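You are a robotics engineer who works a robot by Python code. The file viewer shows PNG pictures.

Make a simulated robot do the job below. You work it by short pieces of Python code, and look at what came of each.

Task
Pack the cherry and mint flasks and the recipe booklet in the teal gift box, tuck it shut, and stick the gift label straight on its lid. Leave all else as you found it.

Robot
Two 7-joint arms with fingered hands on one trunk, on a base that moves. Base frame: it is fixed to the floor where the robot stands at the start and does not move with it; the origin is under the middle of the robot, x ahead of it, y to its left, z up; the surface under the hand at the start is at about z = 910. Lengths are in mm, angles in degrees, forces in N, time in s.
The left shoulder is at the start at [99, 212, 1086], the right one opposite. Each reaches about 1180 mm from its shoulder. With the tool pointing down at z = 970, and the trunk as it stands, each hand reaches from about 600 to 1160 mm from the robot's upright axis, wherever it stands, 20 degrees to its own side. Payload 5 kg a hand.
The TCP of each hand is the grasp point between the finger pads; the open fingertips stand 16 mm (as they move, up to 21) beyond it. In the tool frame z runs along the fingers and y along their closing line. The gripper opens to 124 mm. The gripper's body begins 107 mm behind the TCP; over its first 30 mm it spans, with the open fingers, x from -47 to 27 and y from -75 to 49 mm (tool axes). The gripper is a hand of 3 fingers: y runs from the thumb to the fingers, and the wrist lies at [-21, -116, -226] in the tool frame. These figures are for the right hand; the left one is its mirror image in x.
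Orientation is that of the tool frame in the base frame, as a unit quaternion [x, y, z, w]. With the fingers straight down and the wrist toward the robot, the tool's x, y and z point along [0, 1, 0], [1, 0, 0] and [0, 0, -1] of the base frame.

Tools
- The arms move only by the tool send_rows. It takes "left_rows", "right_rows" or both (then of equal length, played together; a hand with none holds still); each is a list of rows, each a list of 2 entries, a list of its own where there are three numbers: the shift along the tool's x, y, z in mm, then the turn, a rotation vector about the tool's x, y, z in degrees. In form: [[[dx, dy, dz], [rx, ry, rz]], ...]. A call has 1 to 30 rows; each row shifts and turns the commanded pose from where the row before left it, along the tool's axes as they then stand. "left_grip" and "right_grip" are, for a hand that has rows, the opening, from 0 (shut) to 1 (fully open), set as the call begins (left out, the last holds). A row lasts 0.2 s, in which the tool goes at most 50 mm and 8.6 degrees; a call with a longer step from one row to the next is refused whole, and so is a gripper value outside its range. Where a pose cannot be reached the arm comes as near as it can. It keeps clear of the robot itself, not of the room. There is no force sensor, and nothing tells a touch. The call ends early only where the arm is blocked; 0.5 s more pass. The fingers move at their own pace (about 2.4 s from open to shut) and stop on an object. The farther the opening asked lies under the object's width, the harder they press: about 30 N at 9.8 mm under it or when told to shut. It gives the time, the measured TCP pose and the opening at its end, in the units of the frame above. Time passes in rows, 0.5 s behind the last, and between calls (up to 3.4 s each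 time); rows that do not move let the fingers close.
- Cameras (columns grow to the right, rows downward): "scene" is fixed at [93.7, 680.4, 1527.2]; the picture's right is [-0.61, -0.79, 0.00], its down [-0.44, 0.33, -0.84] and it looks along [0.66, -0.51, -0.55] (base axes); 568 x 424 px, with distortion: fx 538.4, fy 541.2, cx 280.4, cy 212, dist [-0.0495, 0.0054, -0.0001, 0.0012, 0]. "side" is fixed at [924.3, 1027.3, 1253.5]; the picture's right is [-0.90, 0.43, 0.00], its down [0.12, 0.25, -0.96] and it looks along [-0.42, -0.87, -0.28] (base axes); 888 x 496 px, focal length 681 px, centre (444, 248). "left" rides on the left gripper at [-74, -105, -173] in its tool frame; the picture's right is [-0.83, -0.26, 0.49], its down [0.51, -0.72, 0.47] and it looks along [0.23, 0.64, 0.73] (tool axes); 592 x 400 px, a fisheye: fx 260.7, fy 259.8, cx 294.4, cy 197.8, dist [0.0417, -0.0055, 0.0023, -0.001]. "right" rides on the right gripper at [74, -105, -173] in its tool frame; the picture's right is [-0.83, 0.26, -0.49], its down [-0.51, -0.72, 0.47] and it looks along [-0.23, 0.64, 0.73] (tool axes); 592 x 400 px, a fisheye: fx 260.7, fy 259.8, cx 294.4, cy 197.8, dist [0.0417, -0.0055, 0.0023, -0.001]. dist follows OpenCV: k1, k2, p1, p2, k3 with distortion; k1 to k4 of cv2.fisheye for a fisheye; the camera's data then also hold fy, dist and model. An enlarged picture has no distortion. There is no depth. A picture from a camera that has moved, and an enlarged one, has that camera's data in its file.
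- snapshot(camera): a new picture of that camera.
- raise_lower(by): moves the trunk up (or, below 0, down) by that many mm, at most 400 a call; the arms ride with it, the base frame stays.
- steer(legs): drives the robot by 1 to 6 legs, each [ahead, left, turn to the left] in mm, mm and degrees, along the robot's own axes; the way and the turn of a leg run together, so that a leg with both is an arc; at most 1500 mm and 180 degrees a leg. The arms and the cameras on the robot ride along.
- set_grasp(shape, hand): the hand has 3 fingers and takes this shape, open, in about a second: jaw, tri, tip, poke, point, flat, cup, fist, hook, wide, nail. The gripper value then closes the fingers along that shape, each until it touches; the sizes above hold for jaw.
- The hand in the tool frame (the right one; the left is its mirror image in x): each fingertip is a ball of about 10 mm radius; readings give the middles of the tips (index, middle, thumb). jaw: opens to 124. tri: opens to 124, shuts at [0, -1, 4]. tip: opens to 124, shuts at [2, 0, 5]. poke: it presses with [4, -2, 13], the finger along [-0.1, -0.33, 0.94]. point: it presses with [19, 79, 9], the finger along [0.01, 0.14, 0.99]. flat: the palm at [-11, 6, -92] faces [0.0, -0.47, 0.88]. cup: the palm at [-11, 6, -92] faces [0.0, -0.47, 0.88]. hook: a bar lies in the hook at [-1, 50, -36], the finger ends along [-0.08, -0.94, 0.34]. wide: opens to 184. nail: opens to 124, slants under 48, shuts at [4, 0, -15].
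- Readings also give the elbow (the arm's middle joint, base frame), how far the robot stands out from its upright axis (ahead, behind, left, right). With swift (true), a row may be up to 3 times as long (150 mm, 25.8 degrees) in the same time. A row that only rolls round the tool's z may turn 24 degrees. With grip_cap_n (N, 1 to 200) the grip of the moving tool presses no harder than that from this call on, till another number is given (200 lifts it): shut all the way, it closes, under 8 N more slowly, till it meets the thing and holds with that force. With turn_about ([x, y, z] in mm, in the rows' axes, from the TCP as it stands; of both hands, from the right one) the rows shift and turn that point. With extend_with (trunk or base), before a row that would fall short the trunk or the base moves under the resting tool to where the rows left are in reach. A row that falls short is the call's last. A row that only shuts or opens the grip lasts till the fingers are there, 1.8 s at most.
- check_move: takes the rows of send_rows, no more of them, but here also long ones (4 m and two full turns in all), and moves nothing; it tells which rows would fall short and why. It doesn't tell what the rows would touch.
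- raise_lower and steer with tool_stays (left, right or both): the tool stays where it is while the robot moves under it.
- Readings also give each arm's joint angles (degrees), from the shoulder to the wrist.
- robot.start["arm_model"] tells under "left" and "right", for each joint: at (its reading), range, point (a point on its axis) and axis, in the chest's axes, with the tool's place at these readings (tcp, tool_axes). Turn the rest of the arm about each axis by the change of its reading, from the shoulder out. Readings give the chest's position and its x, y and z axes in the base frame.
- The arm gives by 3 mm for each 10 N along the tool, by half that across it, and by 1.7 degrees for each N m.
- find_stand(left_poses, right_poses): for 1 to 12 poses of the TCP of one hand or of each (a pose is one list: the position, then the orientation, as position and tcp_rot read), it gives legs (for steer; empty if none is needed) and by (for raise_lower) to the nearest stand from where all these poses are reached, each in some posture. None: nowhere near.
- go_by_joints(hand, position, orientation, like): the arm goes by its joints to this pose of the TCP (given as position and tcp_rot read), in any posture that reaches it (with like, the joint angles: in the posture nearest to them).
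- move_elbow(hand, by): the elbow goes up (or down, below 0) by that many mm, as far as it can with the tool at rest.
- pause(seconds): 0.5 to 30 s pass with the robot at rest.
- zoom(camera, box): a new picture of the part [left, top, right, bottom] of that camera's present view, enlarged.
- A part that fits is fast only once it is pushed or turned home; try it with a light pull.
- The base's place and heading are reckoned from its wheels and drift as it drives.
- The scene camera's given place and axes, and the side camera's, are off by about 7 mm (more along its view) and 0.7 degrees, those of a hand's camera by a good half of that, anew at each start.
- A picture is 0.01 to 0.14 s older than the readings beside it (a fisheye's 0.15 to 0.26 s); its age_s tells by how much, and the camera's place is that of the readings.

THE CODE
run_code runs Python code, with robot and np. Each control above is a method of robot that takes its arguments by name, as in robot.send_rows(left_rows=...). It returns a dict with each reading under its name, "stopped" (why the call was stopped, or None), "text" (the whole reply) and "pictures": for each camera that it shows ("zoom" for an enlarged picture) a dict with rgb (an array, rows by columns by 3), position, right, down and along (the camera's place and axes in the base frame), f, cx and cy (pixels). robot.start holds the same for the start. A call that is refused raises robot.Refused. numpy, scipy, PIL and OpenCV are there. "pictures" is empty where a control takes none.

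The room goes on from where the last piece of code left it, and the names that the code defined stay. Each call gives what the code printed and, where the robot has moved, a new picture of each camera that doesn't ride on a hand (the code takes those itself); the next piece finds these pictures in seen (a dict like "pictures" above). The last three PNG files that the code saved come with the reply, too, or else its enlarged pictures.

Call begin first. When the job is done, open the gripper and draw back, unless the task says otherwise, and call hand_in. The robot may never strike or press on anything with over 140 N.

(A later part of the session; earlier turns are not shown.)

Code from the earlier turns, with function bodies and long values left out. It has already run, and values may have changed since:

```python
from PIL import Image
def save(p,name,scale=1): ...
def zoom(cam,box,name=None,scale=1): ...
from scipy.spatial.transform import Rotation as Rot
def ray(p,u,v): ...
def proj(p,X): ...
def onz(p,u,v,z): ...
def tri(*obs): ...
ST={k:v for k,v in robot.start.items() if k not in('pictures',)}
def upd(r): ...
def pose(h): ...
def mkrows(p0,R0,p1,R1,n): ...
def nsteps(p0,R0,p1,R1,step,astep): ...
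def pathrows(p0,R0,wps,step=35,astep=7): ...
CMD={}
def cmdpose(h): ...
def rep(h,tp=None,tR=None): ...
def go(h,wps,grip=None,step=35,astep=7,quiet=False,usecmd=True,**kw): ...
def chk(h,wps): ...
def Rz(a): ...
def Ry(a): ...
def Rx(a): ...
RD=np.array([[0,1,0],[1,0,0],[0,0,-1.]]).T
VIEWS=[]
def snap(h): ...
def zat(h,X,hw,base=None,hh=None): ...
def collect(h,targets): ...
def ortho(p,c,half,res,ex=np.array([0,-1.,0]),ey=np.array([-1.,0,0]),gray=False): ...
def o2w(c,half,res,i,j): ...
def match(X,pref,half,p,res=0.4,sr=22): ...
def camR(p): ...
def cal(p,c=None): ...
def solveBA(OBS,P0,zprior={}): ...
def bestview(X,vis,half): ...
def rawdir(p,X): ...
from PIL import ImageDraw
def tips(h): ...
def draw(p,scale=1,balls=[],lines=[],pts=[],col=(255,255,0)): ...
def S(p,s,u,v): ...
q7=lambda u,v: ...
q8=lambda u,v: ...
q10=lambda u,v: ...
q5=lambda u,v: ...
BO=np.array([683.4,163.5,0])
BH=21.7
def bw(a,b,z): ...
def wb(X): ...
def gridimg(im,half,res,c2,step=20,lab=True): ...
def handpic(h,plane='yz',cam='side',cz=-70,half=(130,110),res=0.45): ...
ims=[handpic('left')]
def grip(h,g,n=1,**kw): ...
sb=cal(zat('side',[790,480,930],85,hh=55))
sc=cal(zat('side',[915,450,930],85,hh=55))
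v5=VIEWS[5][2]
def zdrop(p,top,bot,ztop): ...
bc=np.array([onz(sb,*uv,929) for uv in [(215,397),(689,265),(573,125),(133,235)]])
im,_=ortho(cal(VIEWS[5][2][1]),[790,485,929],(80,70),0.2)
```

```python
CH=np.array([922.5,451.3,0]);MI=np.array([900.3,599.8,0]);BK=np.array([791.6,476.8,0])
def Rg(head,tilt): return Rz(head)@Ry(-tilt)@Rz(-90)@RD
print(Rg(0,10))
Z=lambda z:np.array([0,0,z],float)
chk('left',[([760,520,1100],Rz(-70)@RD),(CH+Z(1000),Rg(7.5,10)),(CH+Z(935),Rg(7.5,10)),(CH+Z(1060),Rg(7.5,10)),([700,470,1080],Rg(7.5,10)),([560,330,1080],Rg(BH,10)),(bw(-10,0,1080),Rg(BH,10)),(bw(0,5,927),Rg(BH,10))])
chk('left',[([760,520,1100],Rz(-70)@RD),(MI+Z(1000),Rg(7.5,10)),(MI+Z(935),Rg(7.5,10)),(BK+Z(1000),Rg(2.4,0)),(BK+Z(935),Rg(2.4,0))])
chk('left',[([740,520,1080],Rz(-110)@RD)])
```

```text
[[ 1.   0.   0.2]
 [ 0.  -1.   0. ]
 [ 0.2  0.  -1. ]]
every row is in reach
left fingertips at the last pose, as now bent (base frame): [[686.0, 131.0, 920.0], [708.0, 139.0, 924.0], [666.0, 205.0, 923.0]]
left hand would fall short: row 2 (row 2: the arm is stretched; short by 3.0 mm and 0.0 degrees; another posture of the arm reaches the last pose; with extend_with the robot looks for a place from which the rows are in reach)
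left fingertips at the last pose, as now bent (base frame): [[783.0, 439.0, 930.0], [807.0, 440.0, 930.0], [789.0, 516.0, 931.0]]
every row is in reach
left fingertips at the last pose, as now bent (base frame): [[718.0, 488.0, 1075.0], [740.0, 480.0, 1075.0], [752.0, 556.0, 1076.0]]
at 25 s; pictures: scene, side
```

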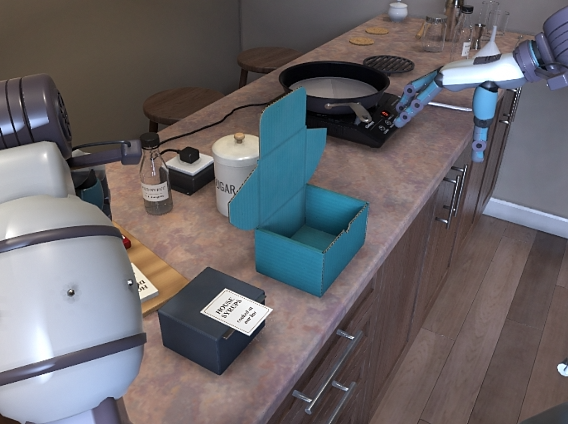

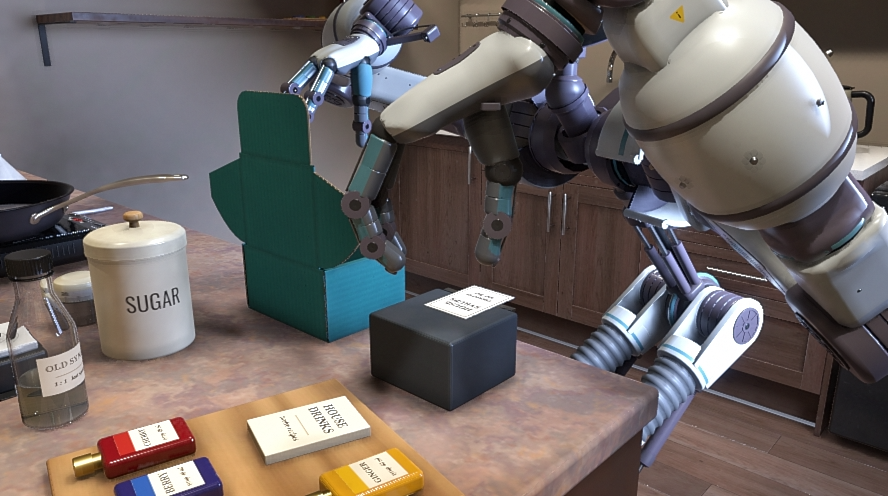

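```python
go('left',[([740,520,1040],Rz(-110)@RD)])
Image.fromarray(handpic('left','xz',cz=-130,half=(170,170),res=0.45)).save('a.png')
```

```text
left p=[ 737.8  519.6 1041.3] w=52.5 j=[ 133.7   58.3  -78.    60.7  123.7 -115.1  -93. ] elb=[ 374.6  601.8 1131.5] err=[-2.2 -0.4  1.3] aerr=[-0.2 -0.1  0.1]
at 28 s; pictures: scene, side, a.png
```

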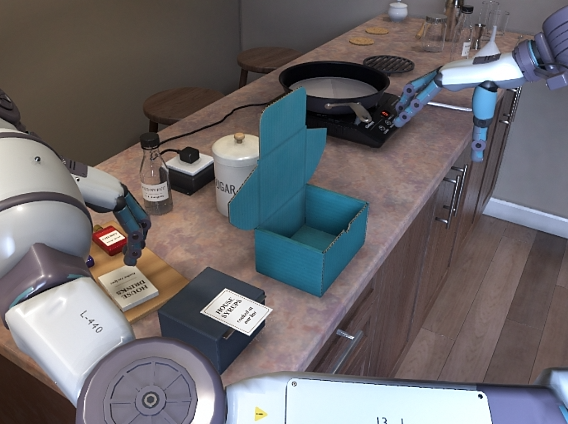

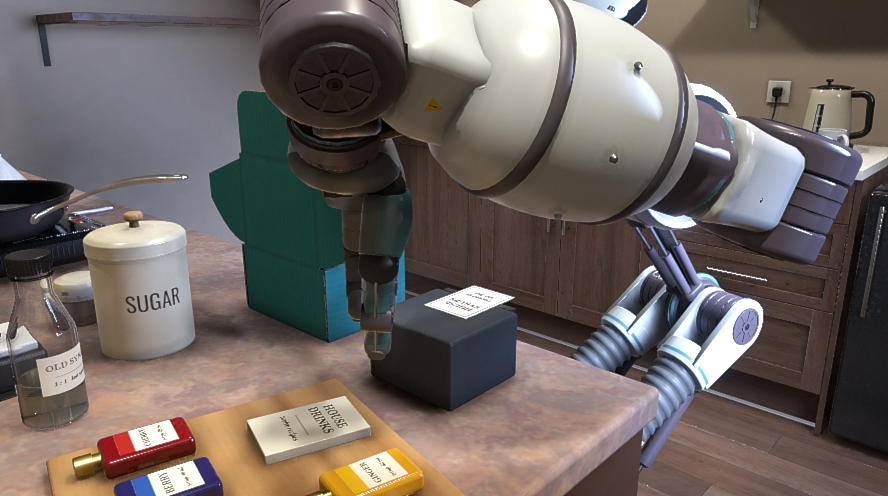

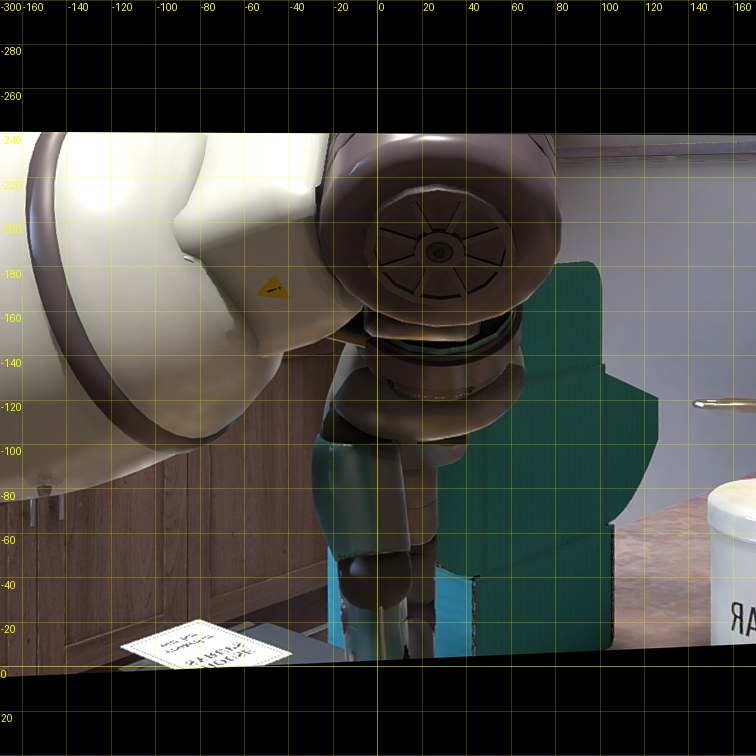

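```python
def settle(h,tol=0.8,n=2):
    # trim the commanded pose until the reading matches it
    tp,tR=CMD[h]
    for _ in range(n):
        p,Rm=pose(h);e=tp-p
        if np.linalg.norm(e)<tol or np.linalg.norm(e)>6: break
        upd(robot.send_rows(**{h+'_rows':[[[float(x) for x in tR.T@e],[0,0,0]]]}))
    rep(h,tp,tR)
RC=Rg(7.5,8)
go('left',[([800,490,1040],Rz(-90)@RD),(CH+Z(975),RC)],grip=0.445)
upd(robot.pause(seconds=0.5));rep('left',*CMD['left']);print(tips('left'))
def foot(c,head,l0,l1,w,z):
    return [np.array([c[0],c[1],z])+Rz(head)@np.array([a,b,0]) for a,b in [(l0,-w/2),(l1,-w/2),(l1,w/2),(l0,w/2),(l0,-w/2)]]
p=cal(zat('left',CH+Z(945),90))
draw(p,1.5,balls=[(t,10) for t in tips('left')],lines=[foot(CH,7.5,-35,35,44,937.4)]).save('a.png')
```

```text
left p=[921.9 451.8 974.3] w=54.1 j=[128.8  44.4 -77.2  44.3 116.4 -89.3 -82.3] elb=[ 465.   524.  1116.3] err=[-0.6  0.5 -0.7] aerr=[0.3 0.2 0.1]
left p=[921.6 452.  974.5] w=54.1 j=[128.8  44.6 -77.2  44.7 116.3 -89.1 -82.3] elb=[ 463.2  521.5 1116.5] err=[-0.9  0.7 -0.5] aerr=[ 0.2 -0.  -0. ]
[[918.6 414.4 969.1]
 [942.  417.7 970.9]
 [916.9 489.3 971.1]]
at 31 s; pictures: scene, side, a.png
```

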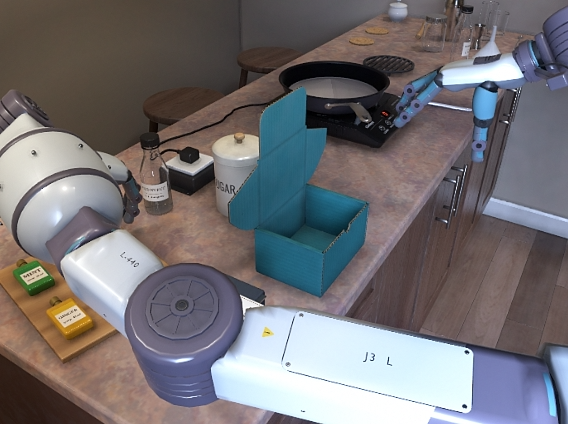

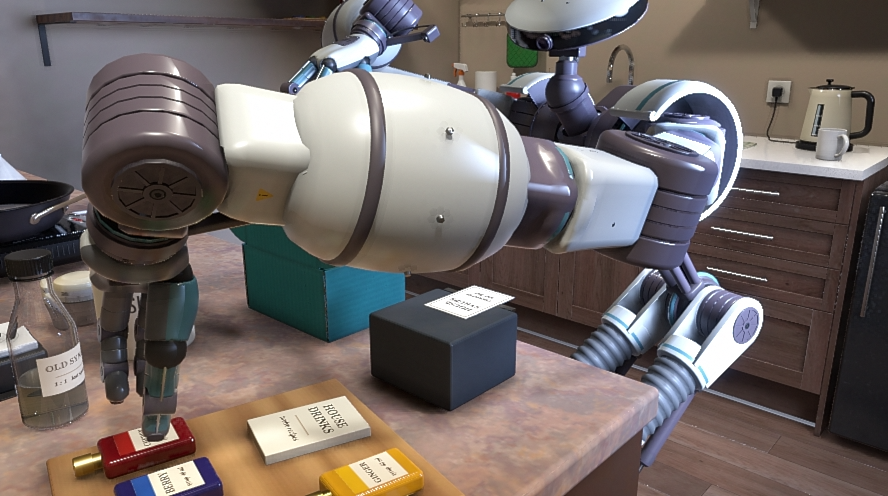

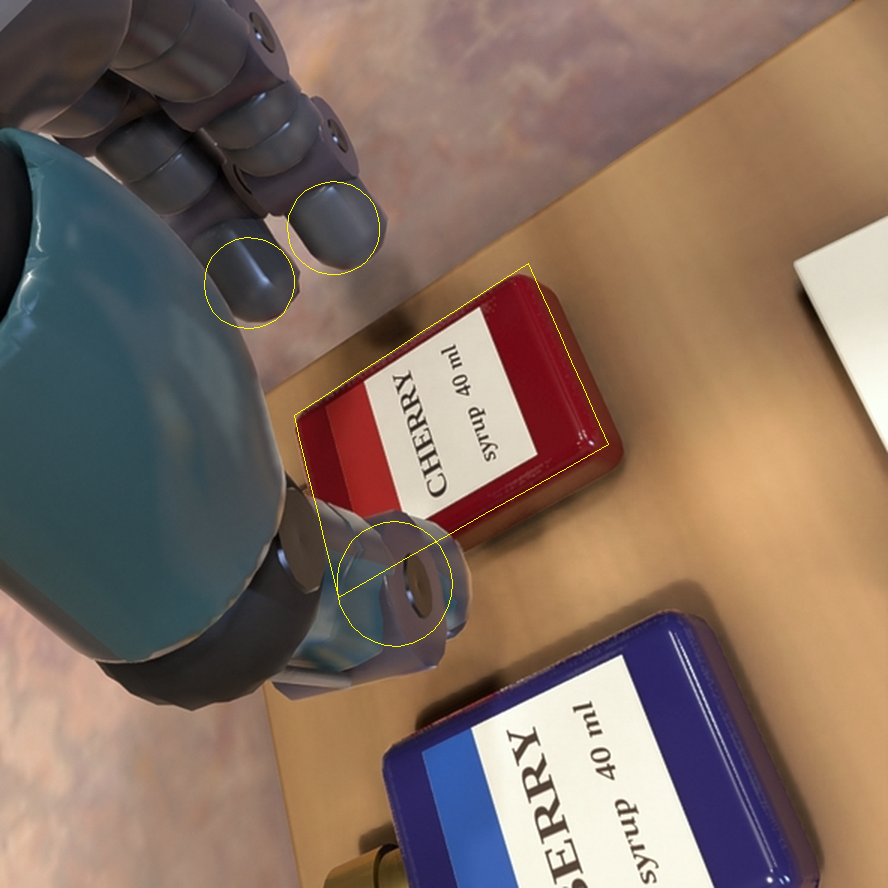

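```python
go('left',[(CH+Z(937),RC)],step=12)
settle('left');print(tips('left'))
s1=cal(zat('side',CH+Z(945),90,hh=60));save(s1,'a.png')
grip('left',0.28,n=4)
go('left',[(CH+Z(975),RC)],step=10)
print(ST['left_fingertips'])
p=cal(zat('left',pose('left')[0],90));save(p,'b.png',1.3)
s1=cal(zat('side',CH+Z(965),90,hh=60));save(s1,'c.png')
```

```text
left p=[919.4 451.2 939.8] w=53.8 j=[125.5  45.4 -75.9  46.1 115.9 -87.  -83.1] elb=[ 461.7  528.4 1097. ] err=[-3.1 -0.1  2.8] aerr=[-0.1 -0.1  0.2]
left p=[921.9 450.7 939.7] w=54.1 j=[125.2  44.7 -75.4  44.3 116.4 -87.6 -84.2] elb=[ 463.7  524.  1092.4] err=[-0.6 -0.6  2.7] aerr=[-1.  -0.1 -0.1]
[[917.2 414.  935. ]
 [942.3 416.3 936.8]
 [917.1 488.1 936.5]]
left w 42.7 [[-8.3, 33.1, 5.3], [16.4, 29.7, 5.2], [-0.9, -29.7, 3.1]] None
left p=[922.2 453.8 970.2] w=39.4 j=[127.9  44.2 -76.1  43.7 115.7 -89.2 -83. ] elb=[ 464.1  524.4 1114.3] err=[-0.3  2.5 -4.8] aerr=[ 0.  -0.2  0.2]
[[-7.4, 30.1, 4.4], [15.5, 29.6, 5.2], [-0.4, -30.6, 3.9]]
at 36 s; pictures: scene, side, a.png, b.png, c.png
```

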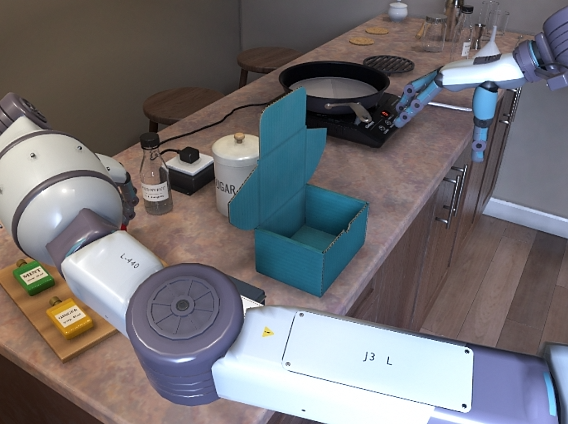

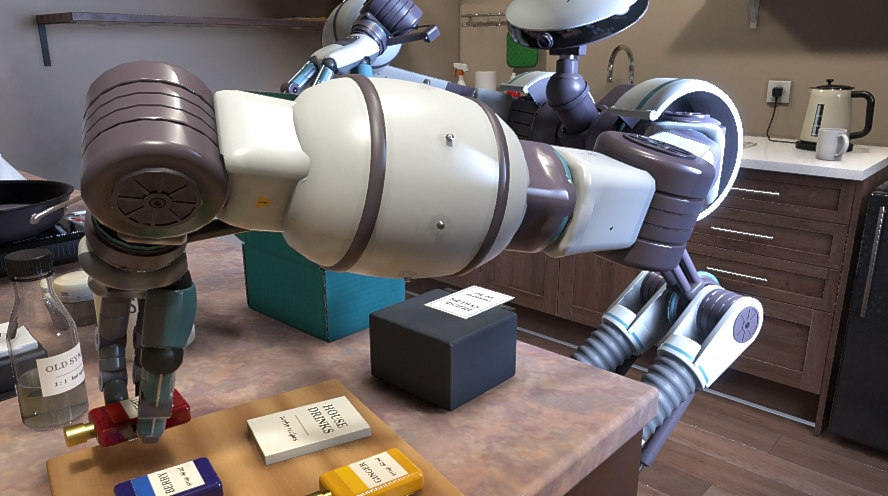

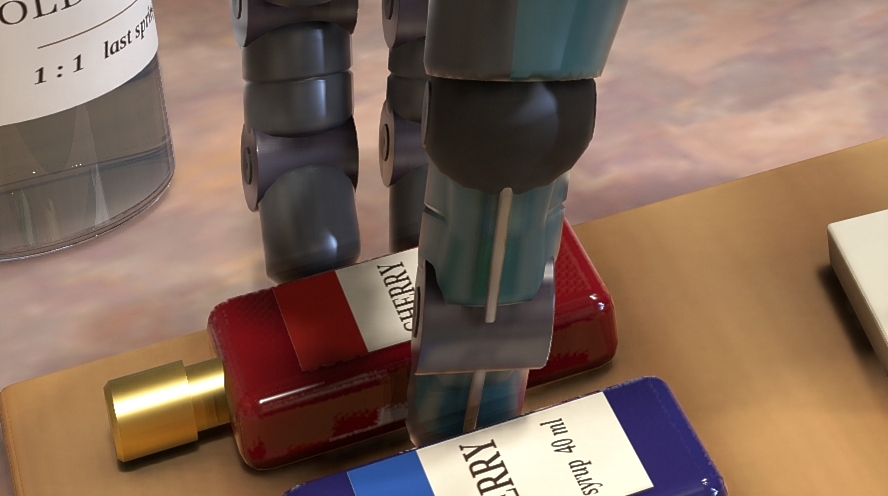

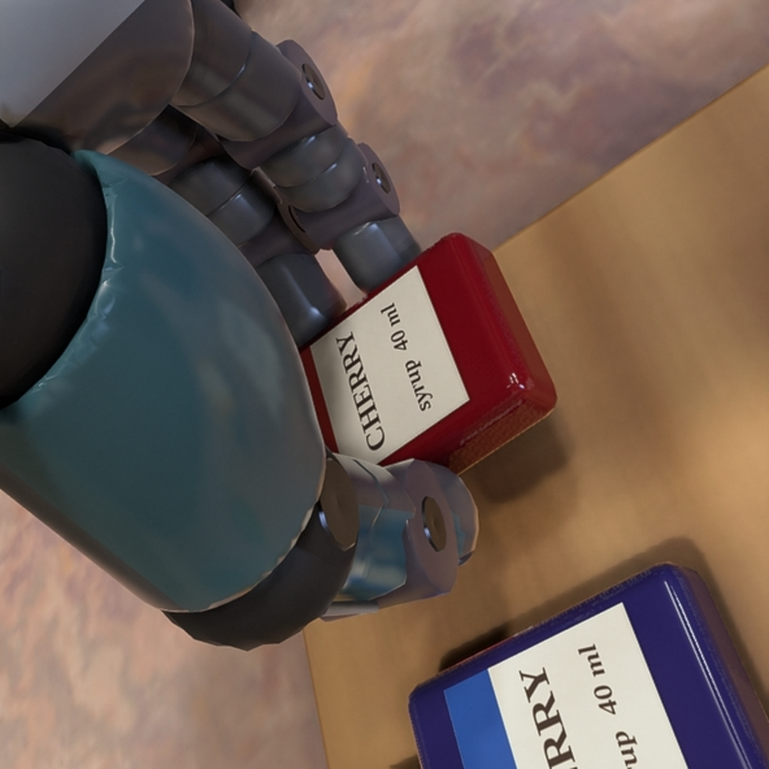

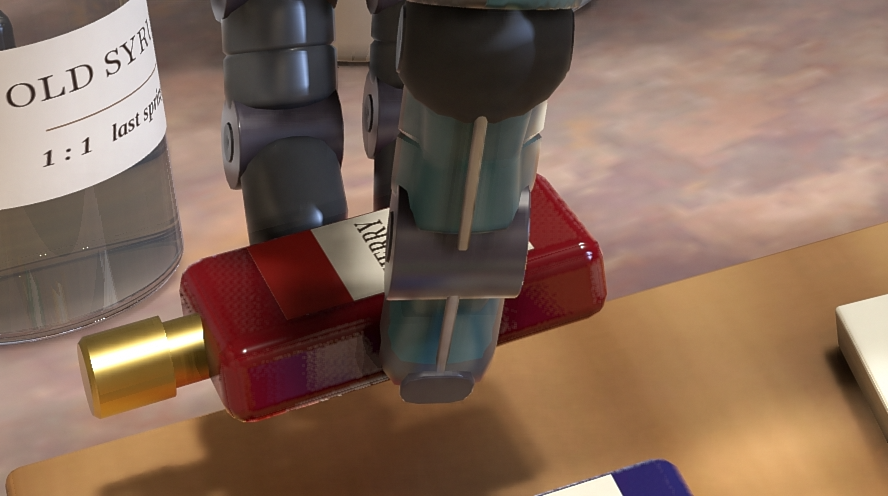

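```python
CMD.pop('left')
RB=Rg(BH,8)
wp=[(CH+Z(1040),RC),(bw(130,295,1055),Rg(14,8)),(bw(-30,280,1055),RB),(bw(-30,5,1055),RB),(bw(-5,5,1040),RB)]
chk('left',wp)
go('left',wp)
upd(robot.pause(seconds=0.5));rep('left',*CMD['left'])
def boxlines(a0=0,b0=0):
    L=[]
    for z in(908.5,1000.5): L.append([bw(a,b,z) for a,b in[(-65,-89.5),(65,-89.5),(65,89.5),(-65,89.5),(-65,-89.5)]])
    L.append([bw(a,b,1000.5) for a,b in[(-62,-80),(62,-80),(62,80),(-62,80),(-62,-80)]])
    return L
p=cal(snap('right'));draw(p,2,lines=boxlines()).save('a.png')
p=cal(snap('left'));draw(p,2,lines=boxlines()).save('b.png')
```

```text
every row is in reach
left fingertips at the last pose, as now bent (base frame): [[683.0, 134.0, 1034.0], [705.0, 144.0, 1037.0], [668.0, 194.0, 1036.0]]
left p=[ 679.2  164.5 1041.9] w=39.8 j=[132.3  58.8 -74.8 114.  102.4 -69.8 -13.6] elb=[ 372.2  602.9 1129.7] err=[ 2.3 -1.8  1.9] aerr=[-0.1  0.4 -0.1]
left p=[ 678.   165.6 1041.9] w=39.8 j=[132.2  58.9 -74.8 114.1 102.3 -69.6 -13.6] elb=[ 371.   604.4 1131.3] err=[ 1.1 -0.7  1.9] aerr=[-0.2  0.3 -0.1]
at 42 s; pictures: scene, side, a.png, b.png
```

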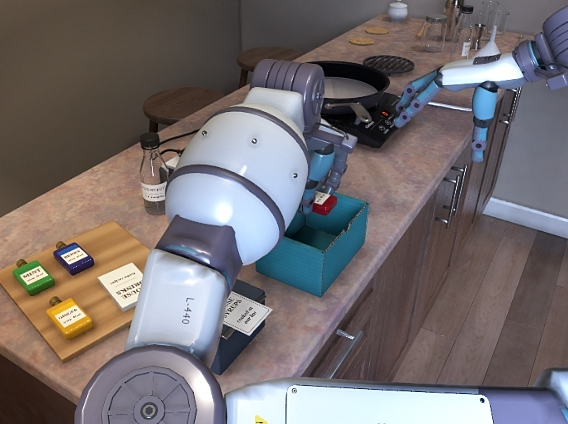

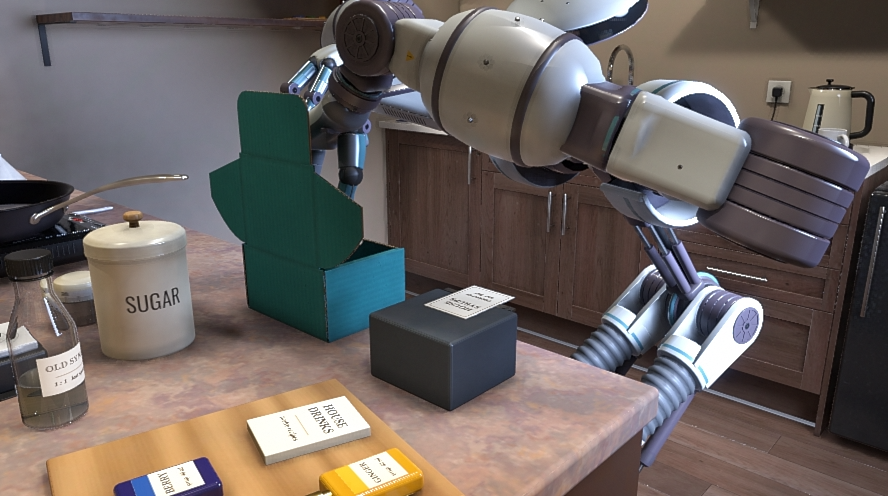

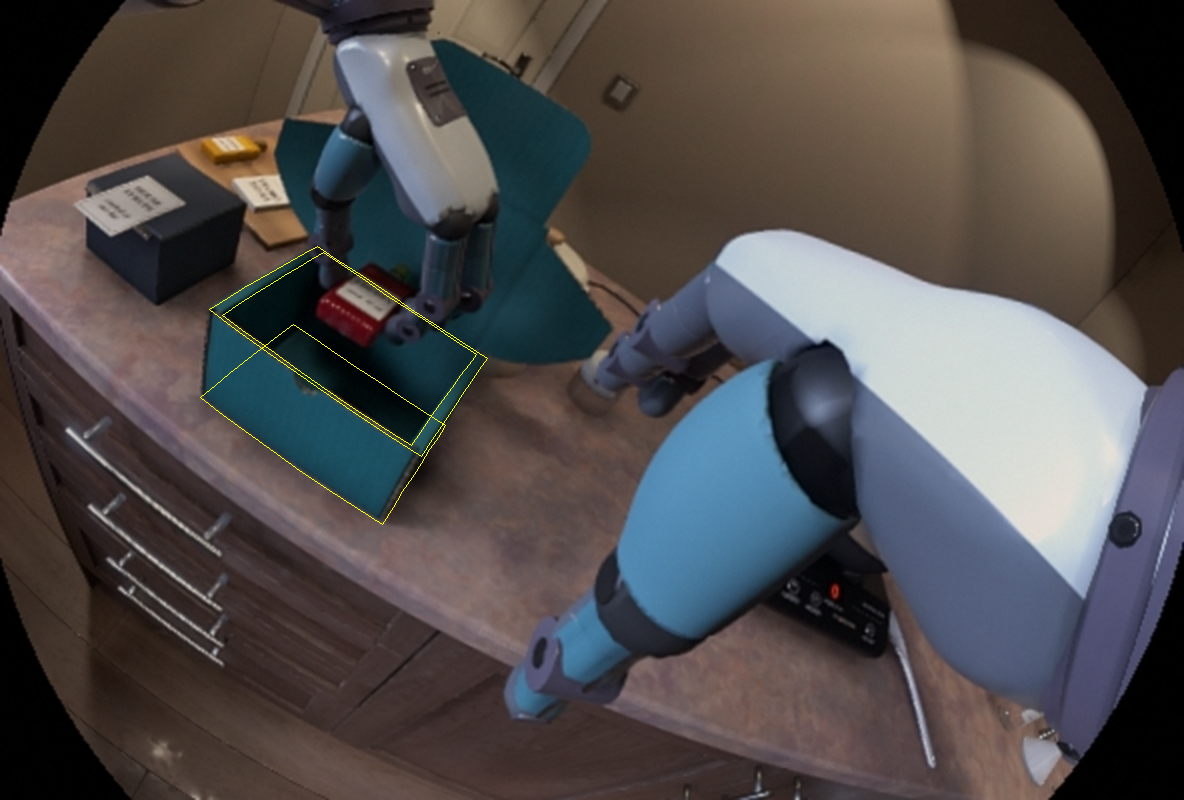

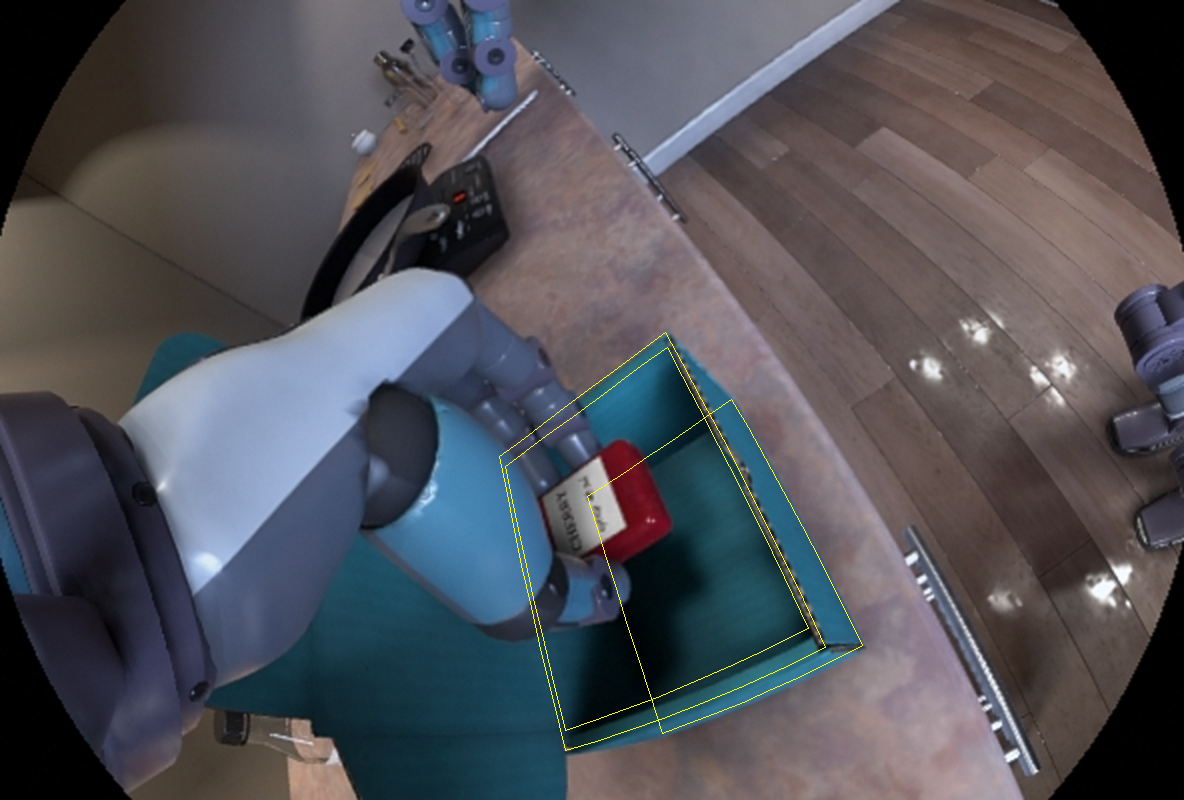

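```python
CMD.pop('left')
go('left',[(bw(-6,5,965),RB)],step=15)
def held(h,l0,l1,w,zt,zb,tilt):
    p,Rm=pose(h);Rf=Rm@Rg(0,tilt).T
    return [[p+Rf@np.array([a,b,z]) for a,b in[(l0,-w/2),(l1,-w/2),(l1,w/2),(l0,w/2),(l0,-w/2)]] for z in(zt,zb)]
p=cal(zat('right',bw(0,0,1000),85));draw(p,1.5,lines=boxlines()[2:]+held('left',-35,35,44,-2.3,-19.7,8)).save('a.png')
p=cal(zat('left',bw(0,0,950),130));draw(p,1.5,lines=boxlines()[2:]+held('left',-35,35,44,-2.3,-19.7,8)).save('b.png')
```

```text
left p=[677.5 164.  963.6] w=39.8 j=[126.1  60.7 -77.3 117.5  96.2 -63.8 -13.7] elb=[ 366.   615.3 1099.5] err=[ 1.5 -1.9 -1.4] aerr=[ 0.2 -0.1 -0.1]
at 43 s; pictures: scene, side, a.png, b.png
```

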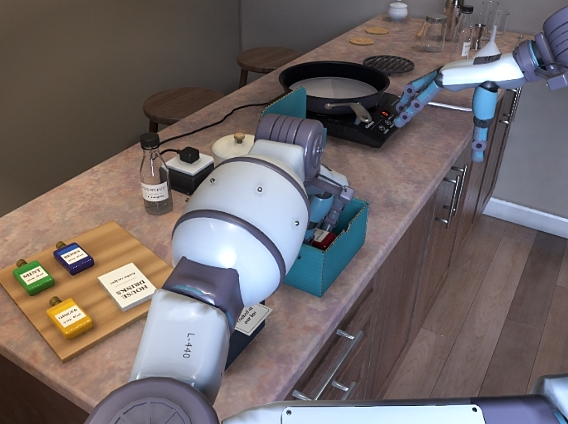

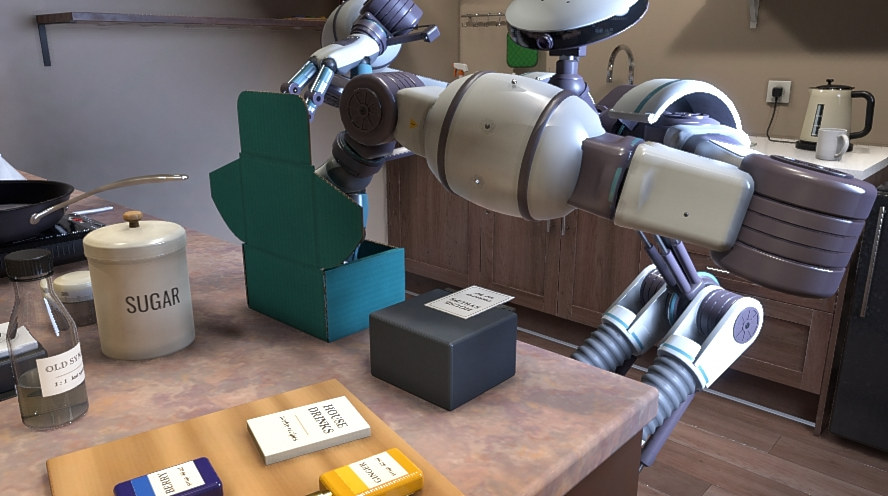

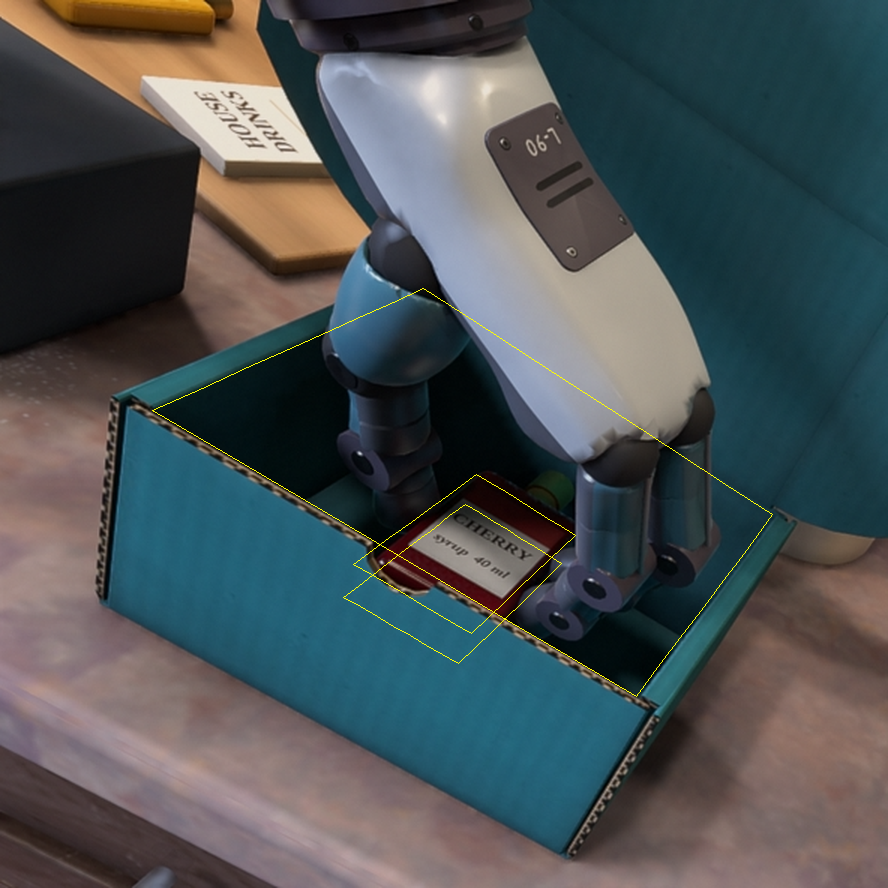

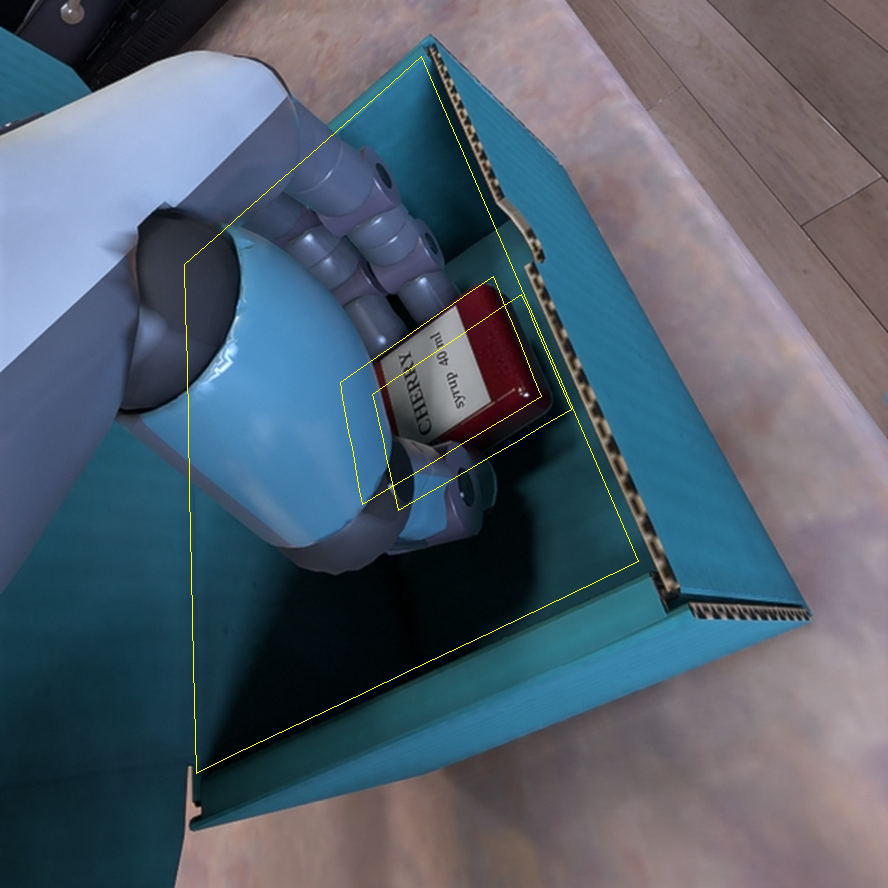

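```python
go('left',[(bw(-5,6,933),RB)],step=10)
upd(robot.pause(seconds=0.5));rep('left',*CMD['left'])
grip('left',0.43,n=4)
go('left',[(bw(-6,6,975),RB)],step=12)
go('left',[(bw(-15,6,1060),RB)],step=30)
p=cal(zat('right',bw(0,0,1000),85));draw(p,1.5,lines=boxlines()[2:]).save('a.png')
p=cal(zat('left',bw(0,0,950),90));draw(p,1.5,lines=boxlines()[2:]+[foot(bw(-5,6,0),BH,-35,35,44,929)]).save('b.png')
```

```text
left p=[678.5 166.9 930.8] w=39.8 j=[123.2  61.3 -78.  118.1  93.9 -61.6 -14.4] elb=[ 359.7  613.8 1088. ] err=[ 2.  -0.3 -2.2] aerr=[ 0.4 -0.1 -0.2]
left p=[678.4 166.8 931. ] w=39.8 j=[123.2  61.3 -77.9 118.1  93.9 -61.6 -14.4] elb=[ 357.5  611.8 1086.6] err=[ 1.9 -0.4 -2. ] aerr=[ 0.4 -0.1 -0.1]
left w 53.6 [[-7.7, 35.7, 5.2], [15.9, 35.9, 4.6], [-0.1, -37.6, 2.3]] None
left p=[677.2 167.1 974.3] w=53.6 j=[125.9  60.7 -76.3 117.2  96.8 -64.7 -14. ] elb=[ 364.3  607.6 1102.5] err=[ 1.6  0.2 -0.7] aerr=[ 0.4 -0.1 -0.1]
left p=[ 668.   165.7 1059.4] w=53.6 j=[133.7  59.  -72.9 114.9 103.2 -71.9 -12.3] elb=[ 372.4  604.6 1130.9] err=[ 0.8  2.2 -0.6] aerr=[ 0.3 -0.1 -0.2]
at 49 s; pictures: scene, side, a.png, b.png
```

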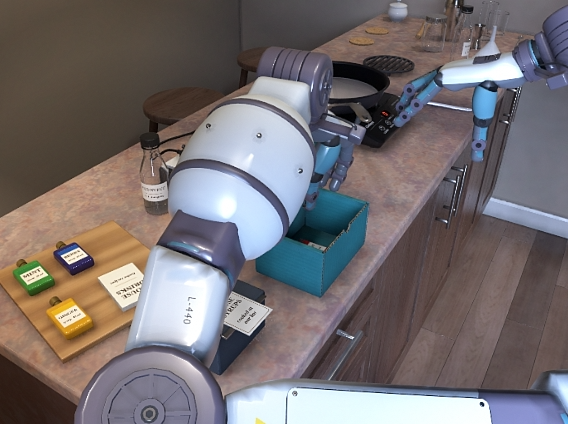

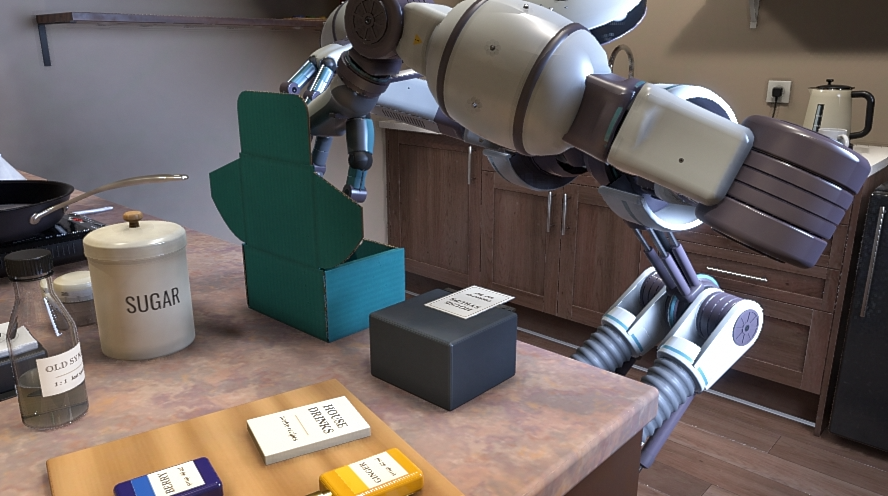

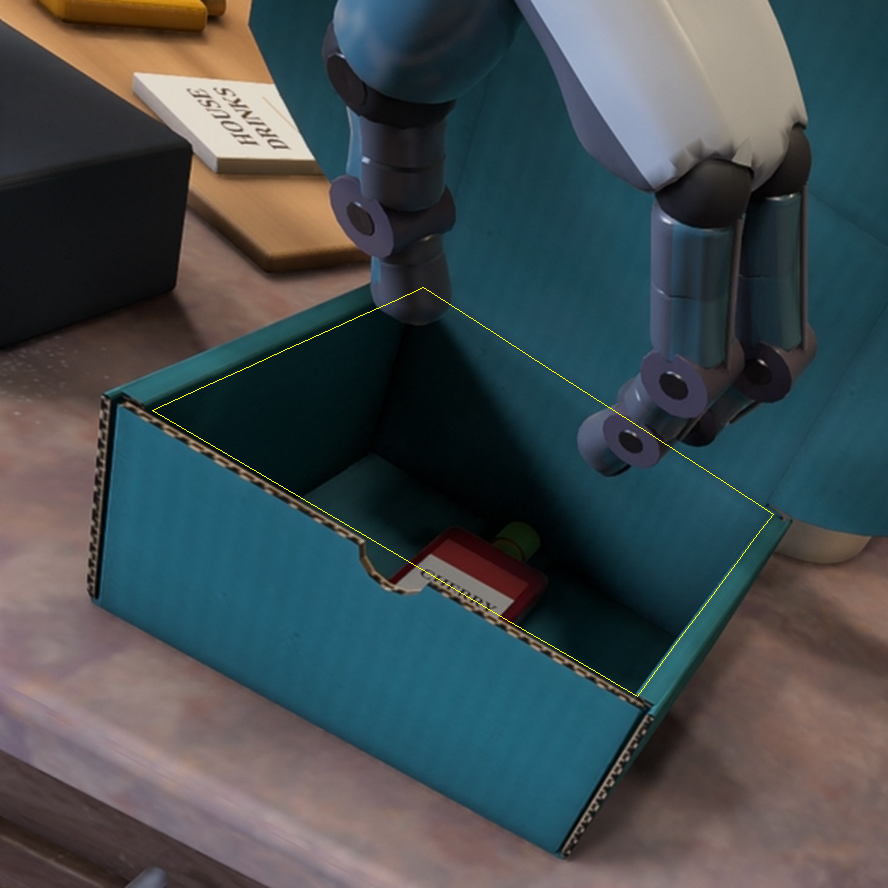

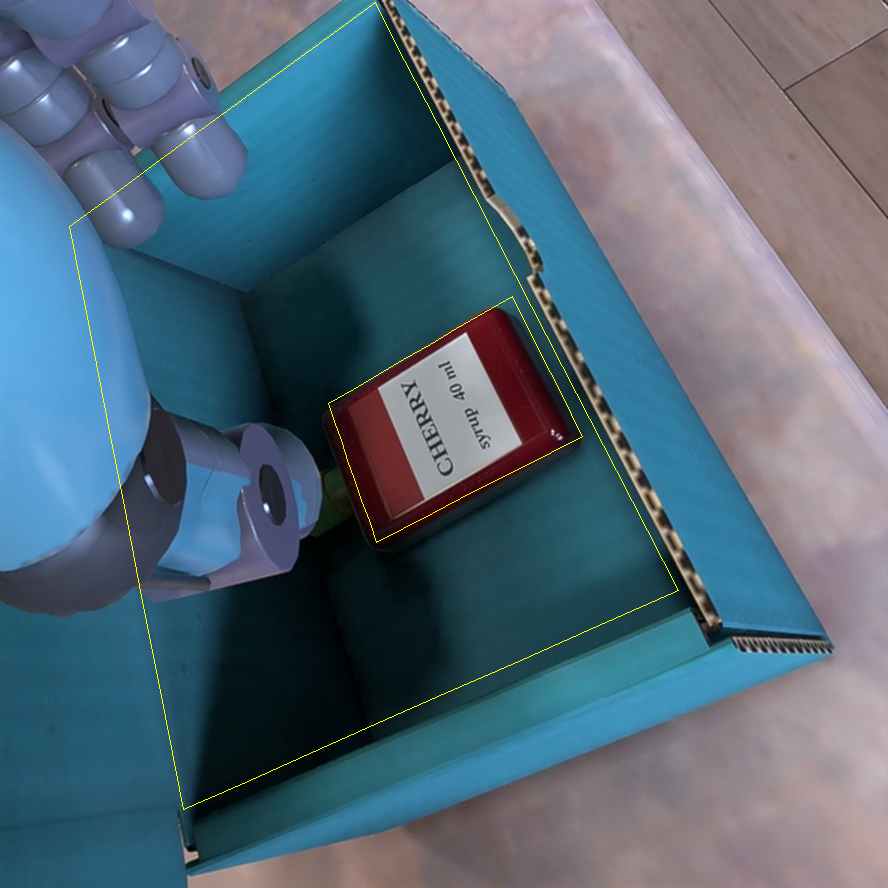

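```python
upd(robot.pause(seconds=0.5))
p=cal(zat('right',bw(0,0,1000),85));draw(p,1.2,lines=boxlines()[2:]).save('b.png')
RM=Rg(7.5,10)
wp=[(bw(-30,5,1060),RB),(bw(-30,280,1060),RB),([780,540,1020],RM),(MI+Z(972),RM)]
r=chk('left',wp+[(MI+Z(940),RM)])
if 'every row' in r['text']:
    go('left',wp,grip=0.44)
    upd(robot.pause(seconds=0.5));rep('left',*CMD['left']);print(tips('left'))
    p=cal(zat('left',MI+Z(945),90))
    draw(p,1.5,balls=[(t,10) for t in tips('left')],lines=[foot(MI,7.5,-35,35,44,937.4)]).save('a.png')
```

```text
left hand would fall short: row 4 (row 4: the arm is stretched; short by 3.0 mm and 0.0 degrees; another posture of the arm reaches the last pose; with extend_with the robot looks for a place from which the rows are in reach)
left fingertips at the last pose, as now bent (base frame): [[899.0, 562.0, 933.0], [923.0, 566.0, 937.0], [897.0, 637.0, 936.0]]
at 50 s; pictures: scene, side, b.png
```

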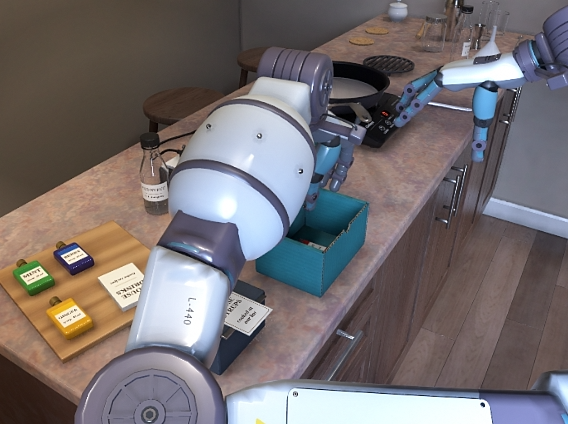

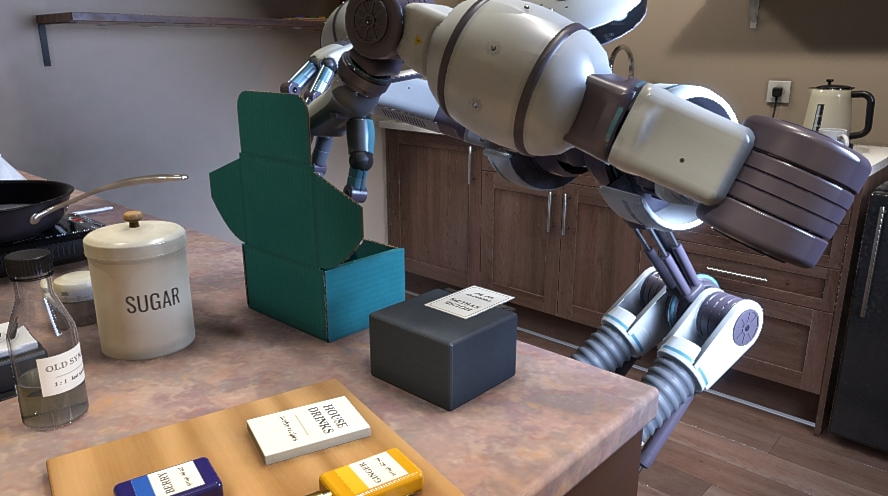

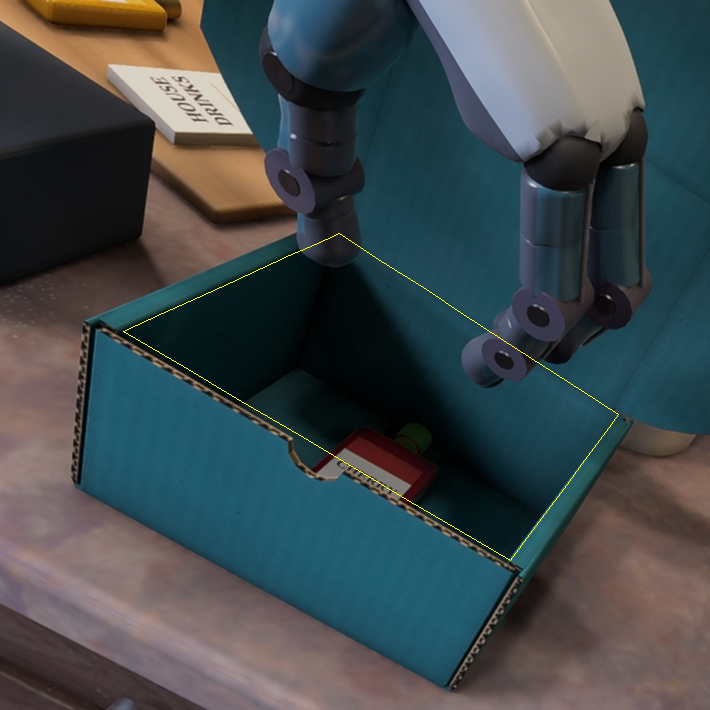

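```python
def PQ(p,Rm): return [float(x) for x in p]+[float(x) for x in Rot.from_matrix(Rm).as_quat()]
RM=Rg(7.5,6)
r=robot.find_stand(left_poses=[PQ(MI+Z(975),RM),PQ(MI+Z(939),RM)]);print(r['text'])
for t in (6,10,14,18):
    for z in (940,972):
        print(t,z,end=' ');r=robot.check_move(left_rows=pathrows(*cmdpose('left'),[(bw(-30,280,1060),RB),([780,540,1000],Rg(7.5,t)),(MI+Z(z),Rg(7.5,t))],2000,170));print(r['text'][:230])
print(ST['chest position'],ST['chest axes'],ST['trunk travel left (down, up)'],ST['robot x, y, heading'])
```

```text
legs: [[150.0, 150.0, 0.0]]
by: 0.0
6 940 left hand would fall short: row 3 (row 3: the arm is stretched; short by 13.0 mm and 0.0 degrees; no clear posture reaches the last pose from here; it does with the base 100.0 mm ahead and 0.0 to the left; it does with the tool tu
6 972 left hand would fall short: row 3 (row 3: the arm is stretched; short by 15.0 mm and 0.0 degrees; no clear posture reaches the last pose from here; it does with the base 100.0 mm ahead and 0.0 to the left; it does with the tool tu
10 940 every row is in reach
left fingertips at the last pose, as now bent (base frame): [[899.0, 562.0, 933.0], [923.0, 566.0, 937.0], [897.0, 637.0, 936.0]]
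10 972 every row is in reach
left fingertips at the last pose, as now bent (base frame): [[899.0, 562.0, 965.0], [923.0, 565.0, 969.0], [897.0, 637.0, 968.0]]
14 940 every row is in reach
left fingertips at the last pose, as now bent (base frame): [[900.0, 563.0, 932.0], [923.0, 566.0, 938.0], [897.0, 637.0, 936.0]]
14 972 every row is in reach
left fingertips at the last pose, as now bent (base frame): [[900.0, 562.0, 964.0], [923.0, 566.0, 970.0], [897.0, 637.0, 968.0]]
18 940 every row is in reach
left fingertips at the last pose, as now bent (base frame): [[900.0, 563.0, 932.0], [923.0, 566.0, 939.0], [898.0, 637.0, 936.0]]
18 972 every row is in reach
left fingertips at the last pose, as now bent (base frame): [[900.0, 563.0, 964.0], [923.0, 566.0, 971.0], [898.0, 637.0, 968.0]]
[83.1, 0.1, 1095.6] [[0.8061, 0.0, -0.5917], [0.0, 1.0, 0.0], [0.5917, 0.0, 0.8061]] [-275.0, 288.0] [1.5, -1.4, -0.1]
at 50 s; pictures: scene, side
```

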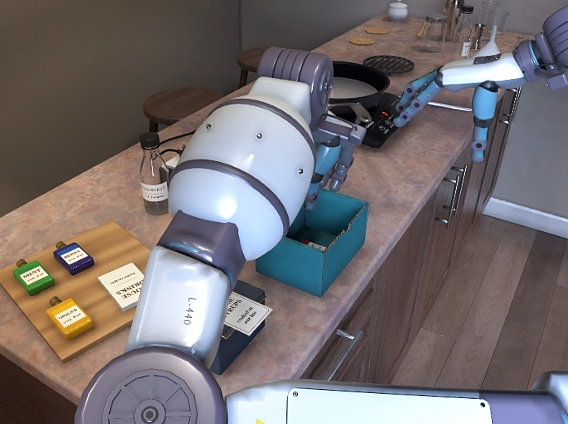

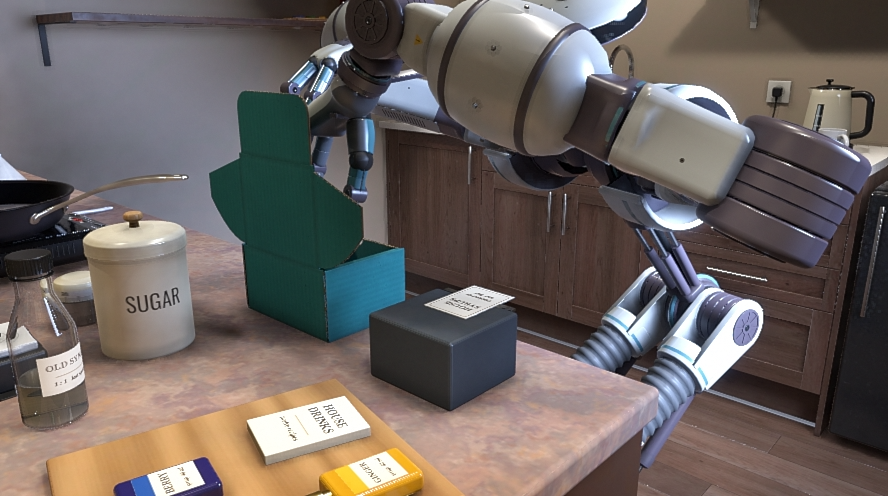

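```python
RM=Rg(13,8.5);MG=MI+Rz(7.5)@np.array([-3,0.5,0])
wp=[(bw(-30,5,1060),RB),(bw(-30,280,1060),RB),([780,540,1010],RM),(MG+Z(970),RM)]
r=chk('left',wp+[(MG+Z(939),RM)])
if 'every row' in r['text']:
    go('left',wp,grip=0.44)
    upd(robot.pause(seconds=0.5));rep('left',*CMD['left']);print(tips('left'))
    p=cal(zat('left',MI+Z(945),90))
    draw(p,1.5,balls=[(t,10) for t in tips('left')],lines=[foot(MI,7.5,-35,35,44,937.4)]).save('a.png')
```

```text
every row is in reach
left fingertips at the last pose, as now bent (base frame): [[900.0, 562.0, 932.0], [923.0, 568.0, 935.0], [890.0, 636.0, 935.0]]
left p=[898.3 600.2 967.5] w=55.0 j=[129.9  43.8 -72.   23.6 110.1 -96.9 -95.4] elb=[ 464.2  517.8 1123.8] err=[ 1.   0.3 -2.5] aerr=[ 0.1 -0.1  0. ]
left p=[899.3 599.2 968.5] w=55.0 j=[130.2  43.2 -72.   22.3 109.9 -97.1 -96. ] elb=[ 469.   514.4 1124.9] err=[ 2.  -0.7 -1.5] aerr=[ 0.1 -0.1  0. ]
[[900.7 562.2 962. ]
 [923.5 566.1 965.6]
 [891.1 635.9 966.2]]
at 55 s; pictures: scene, side, a.png
```

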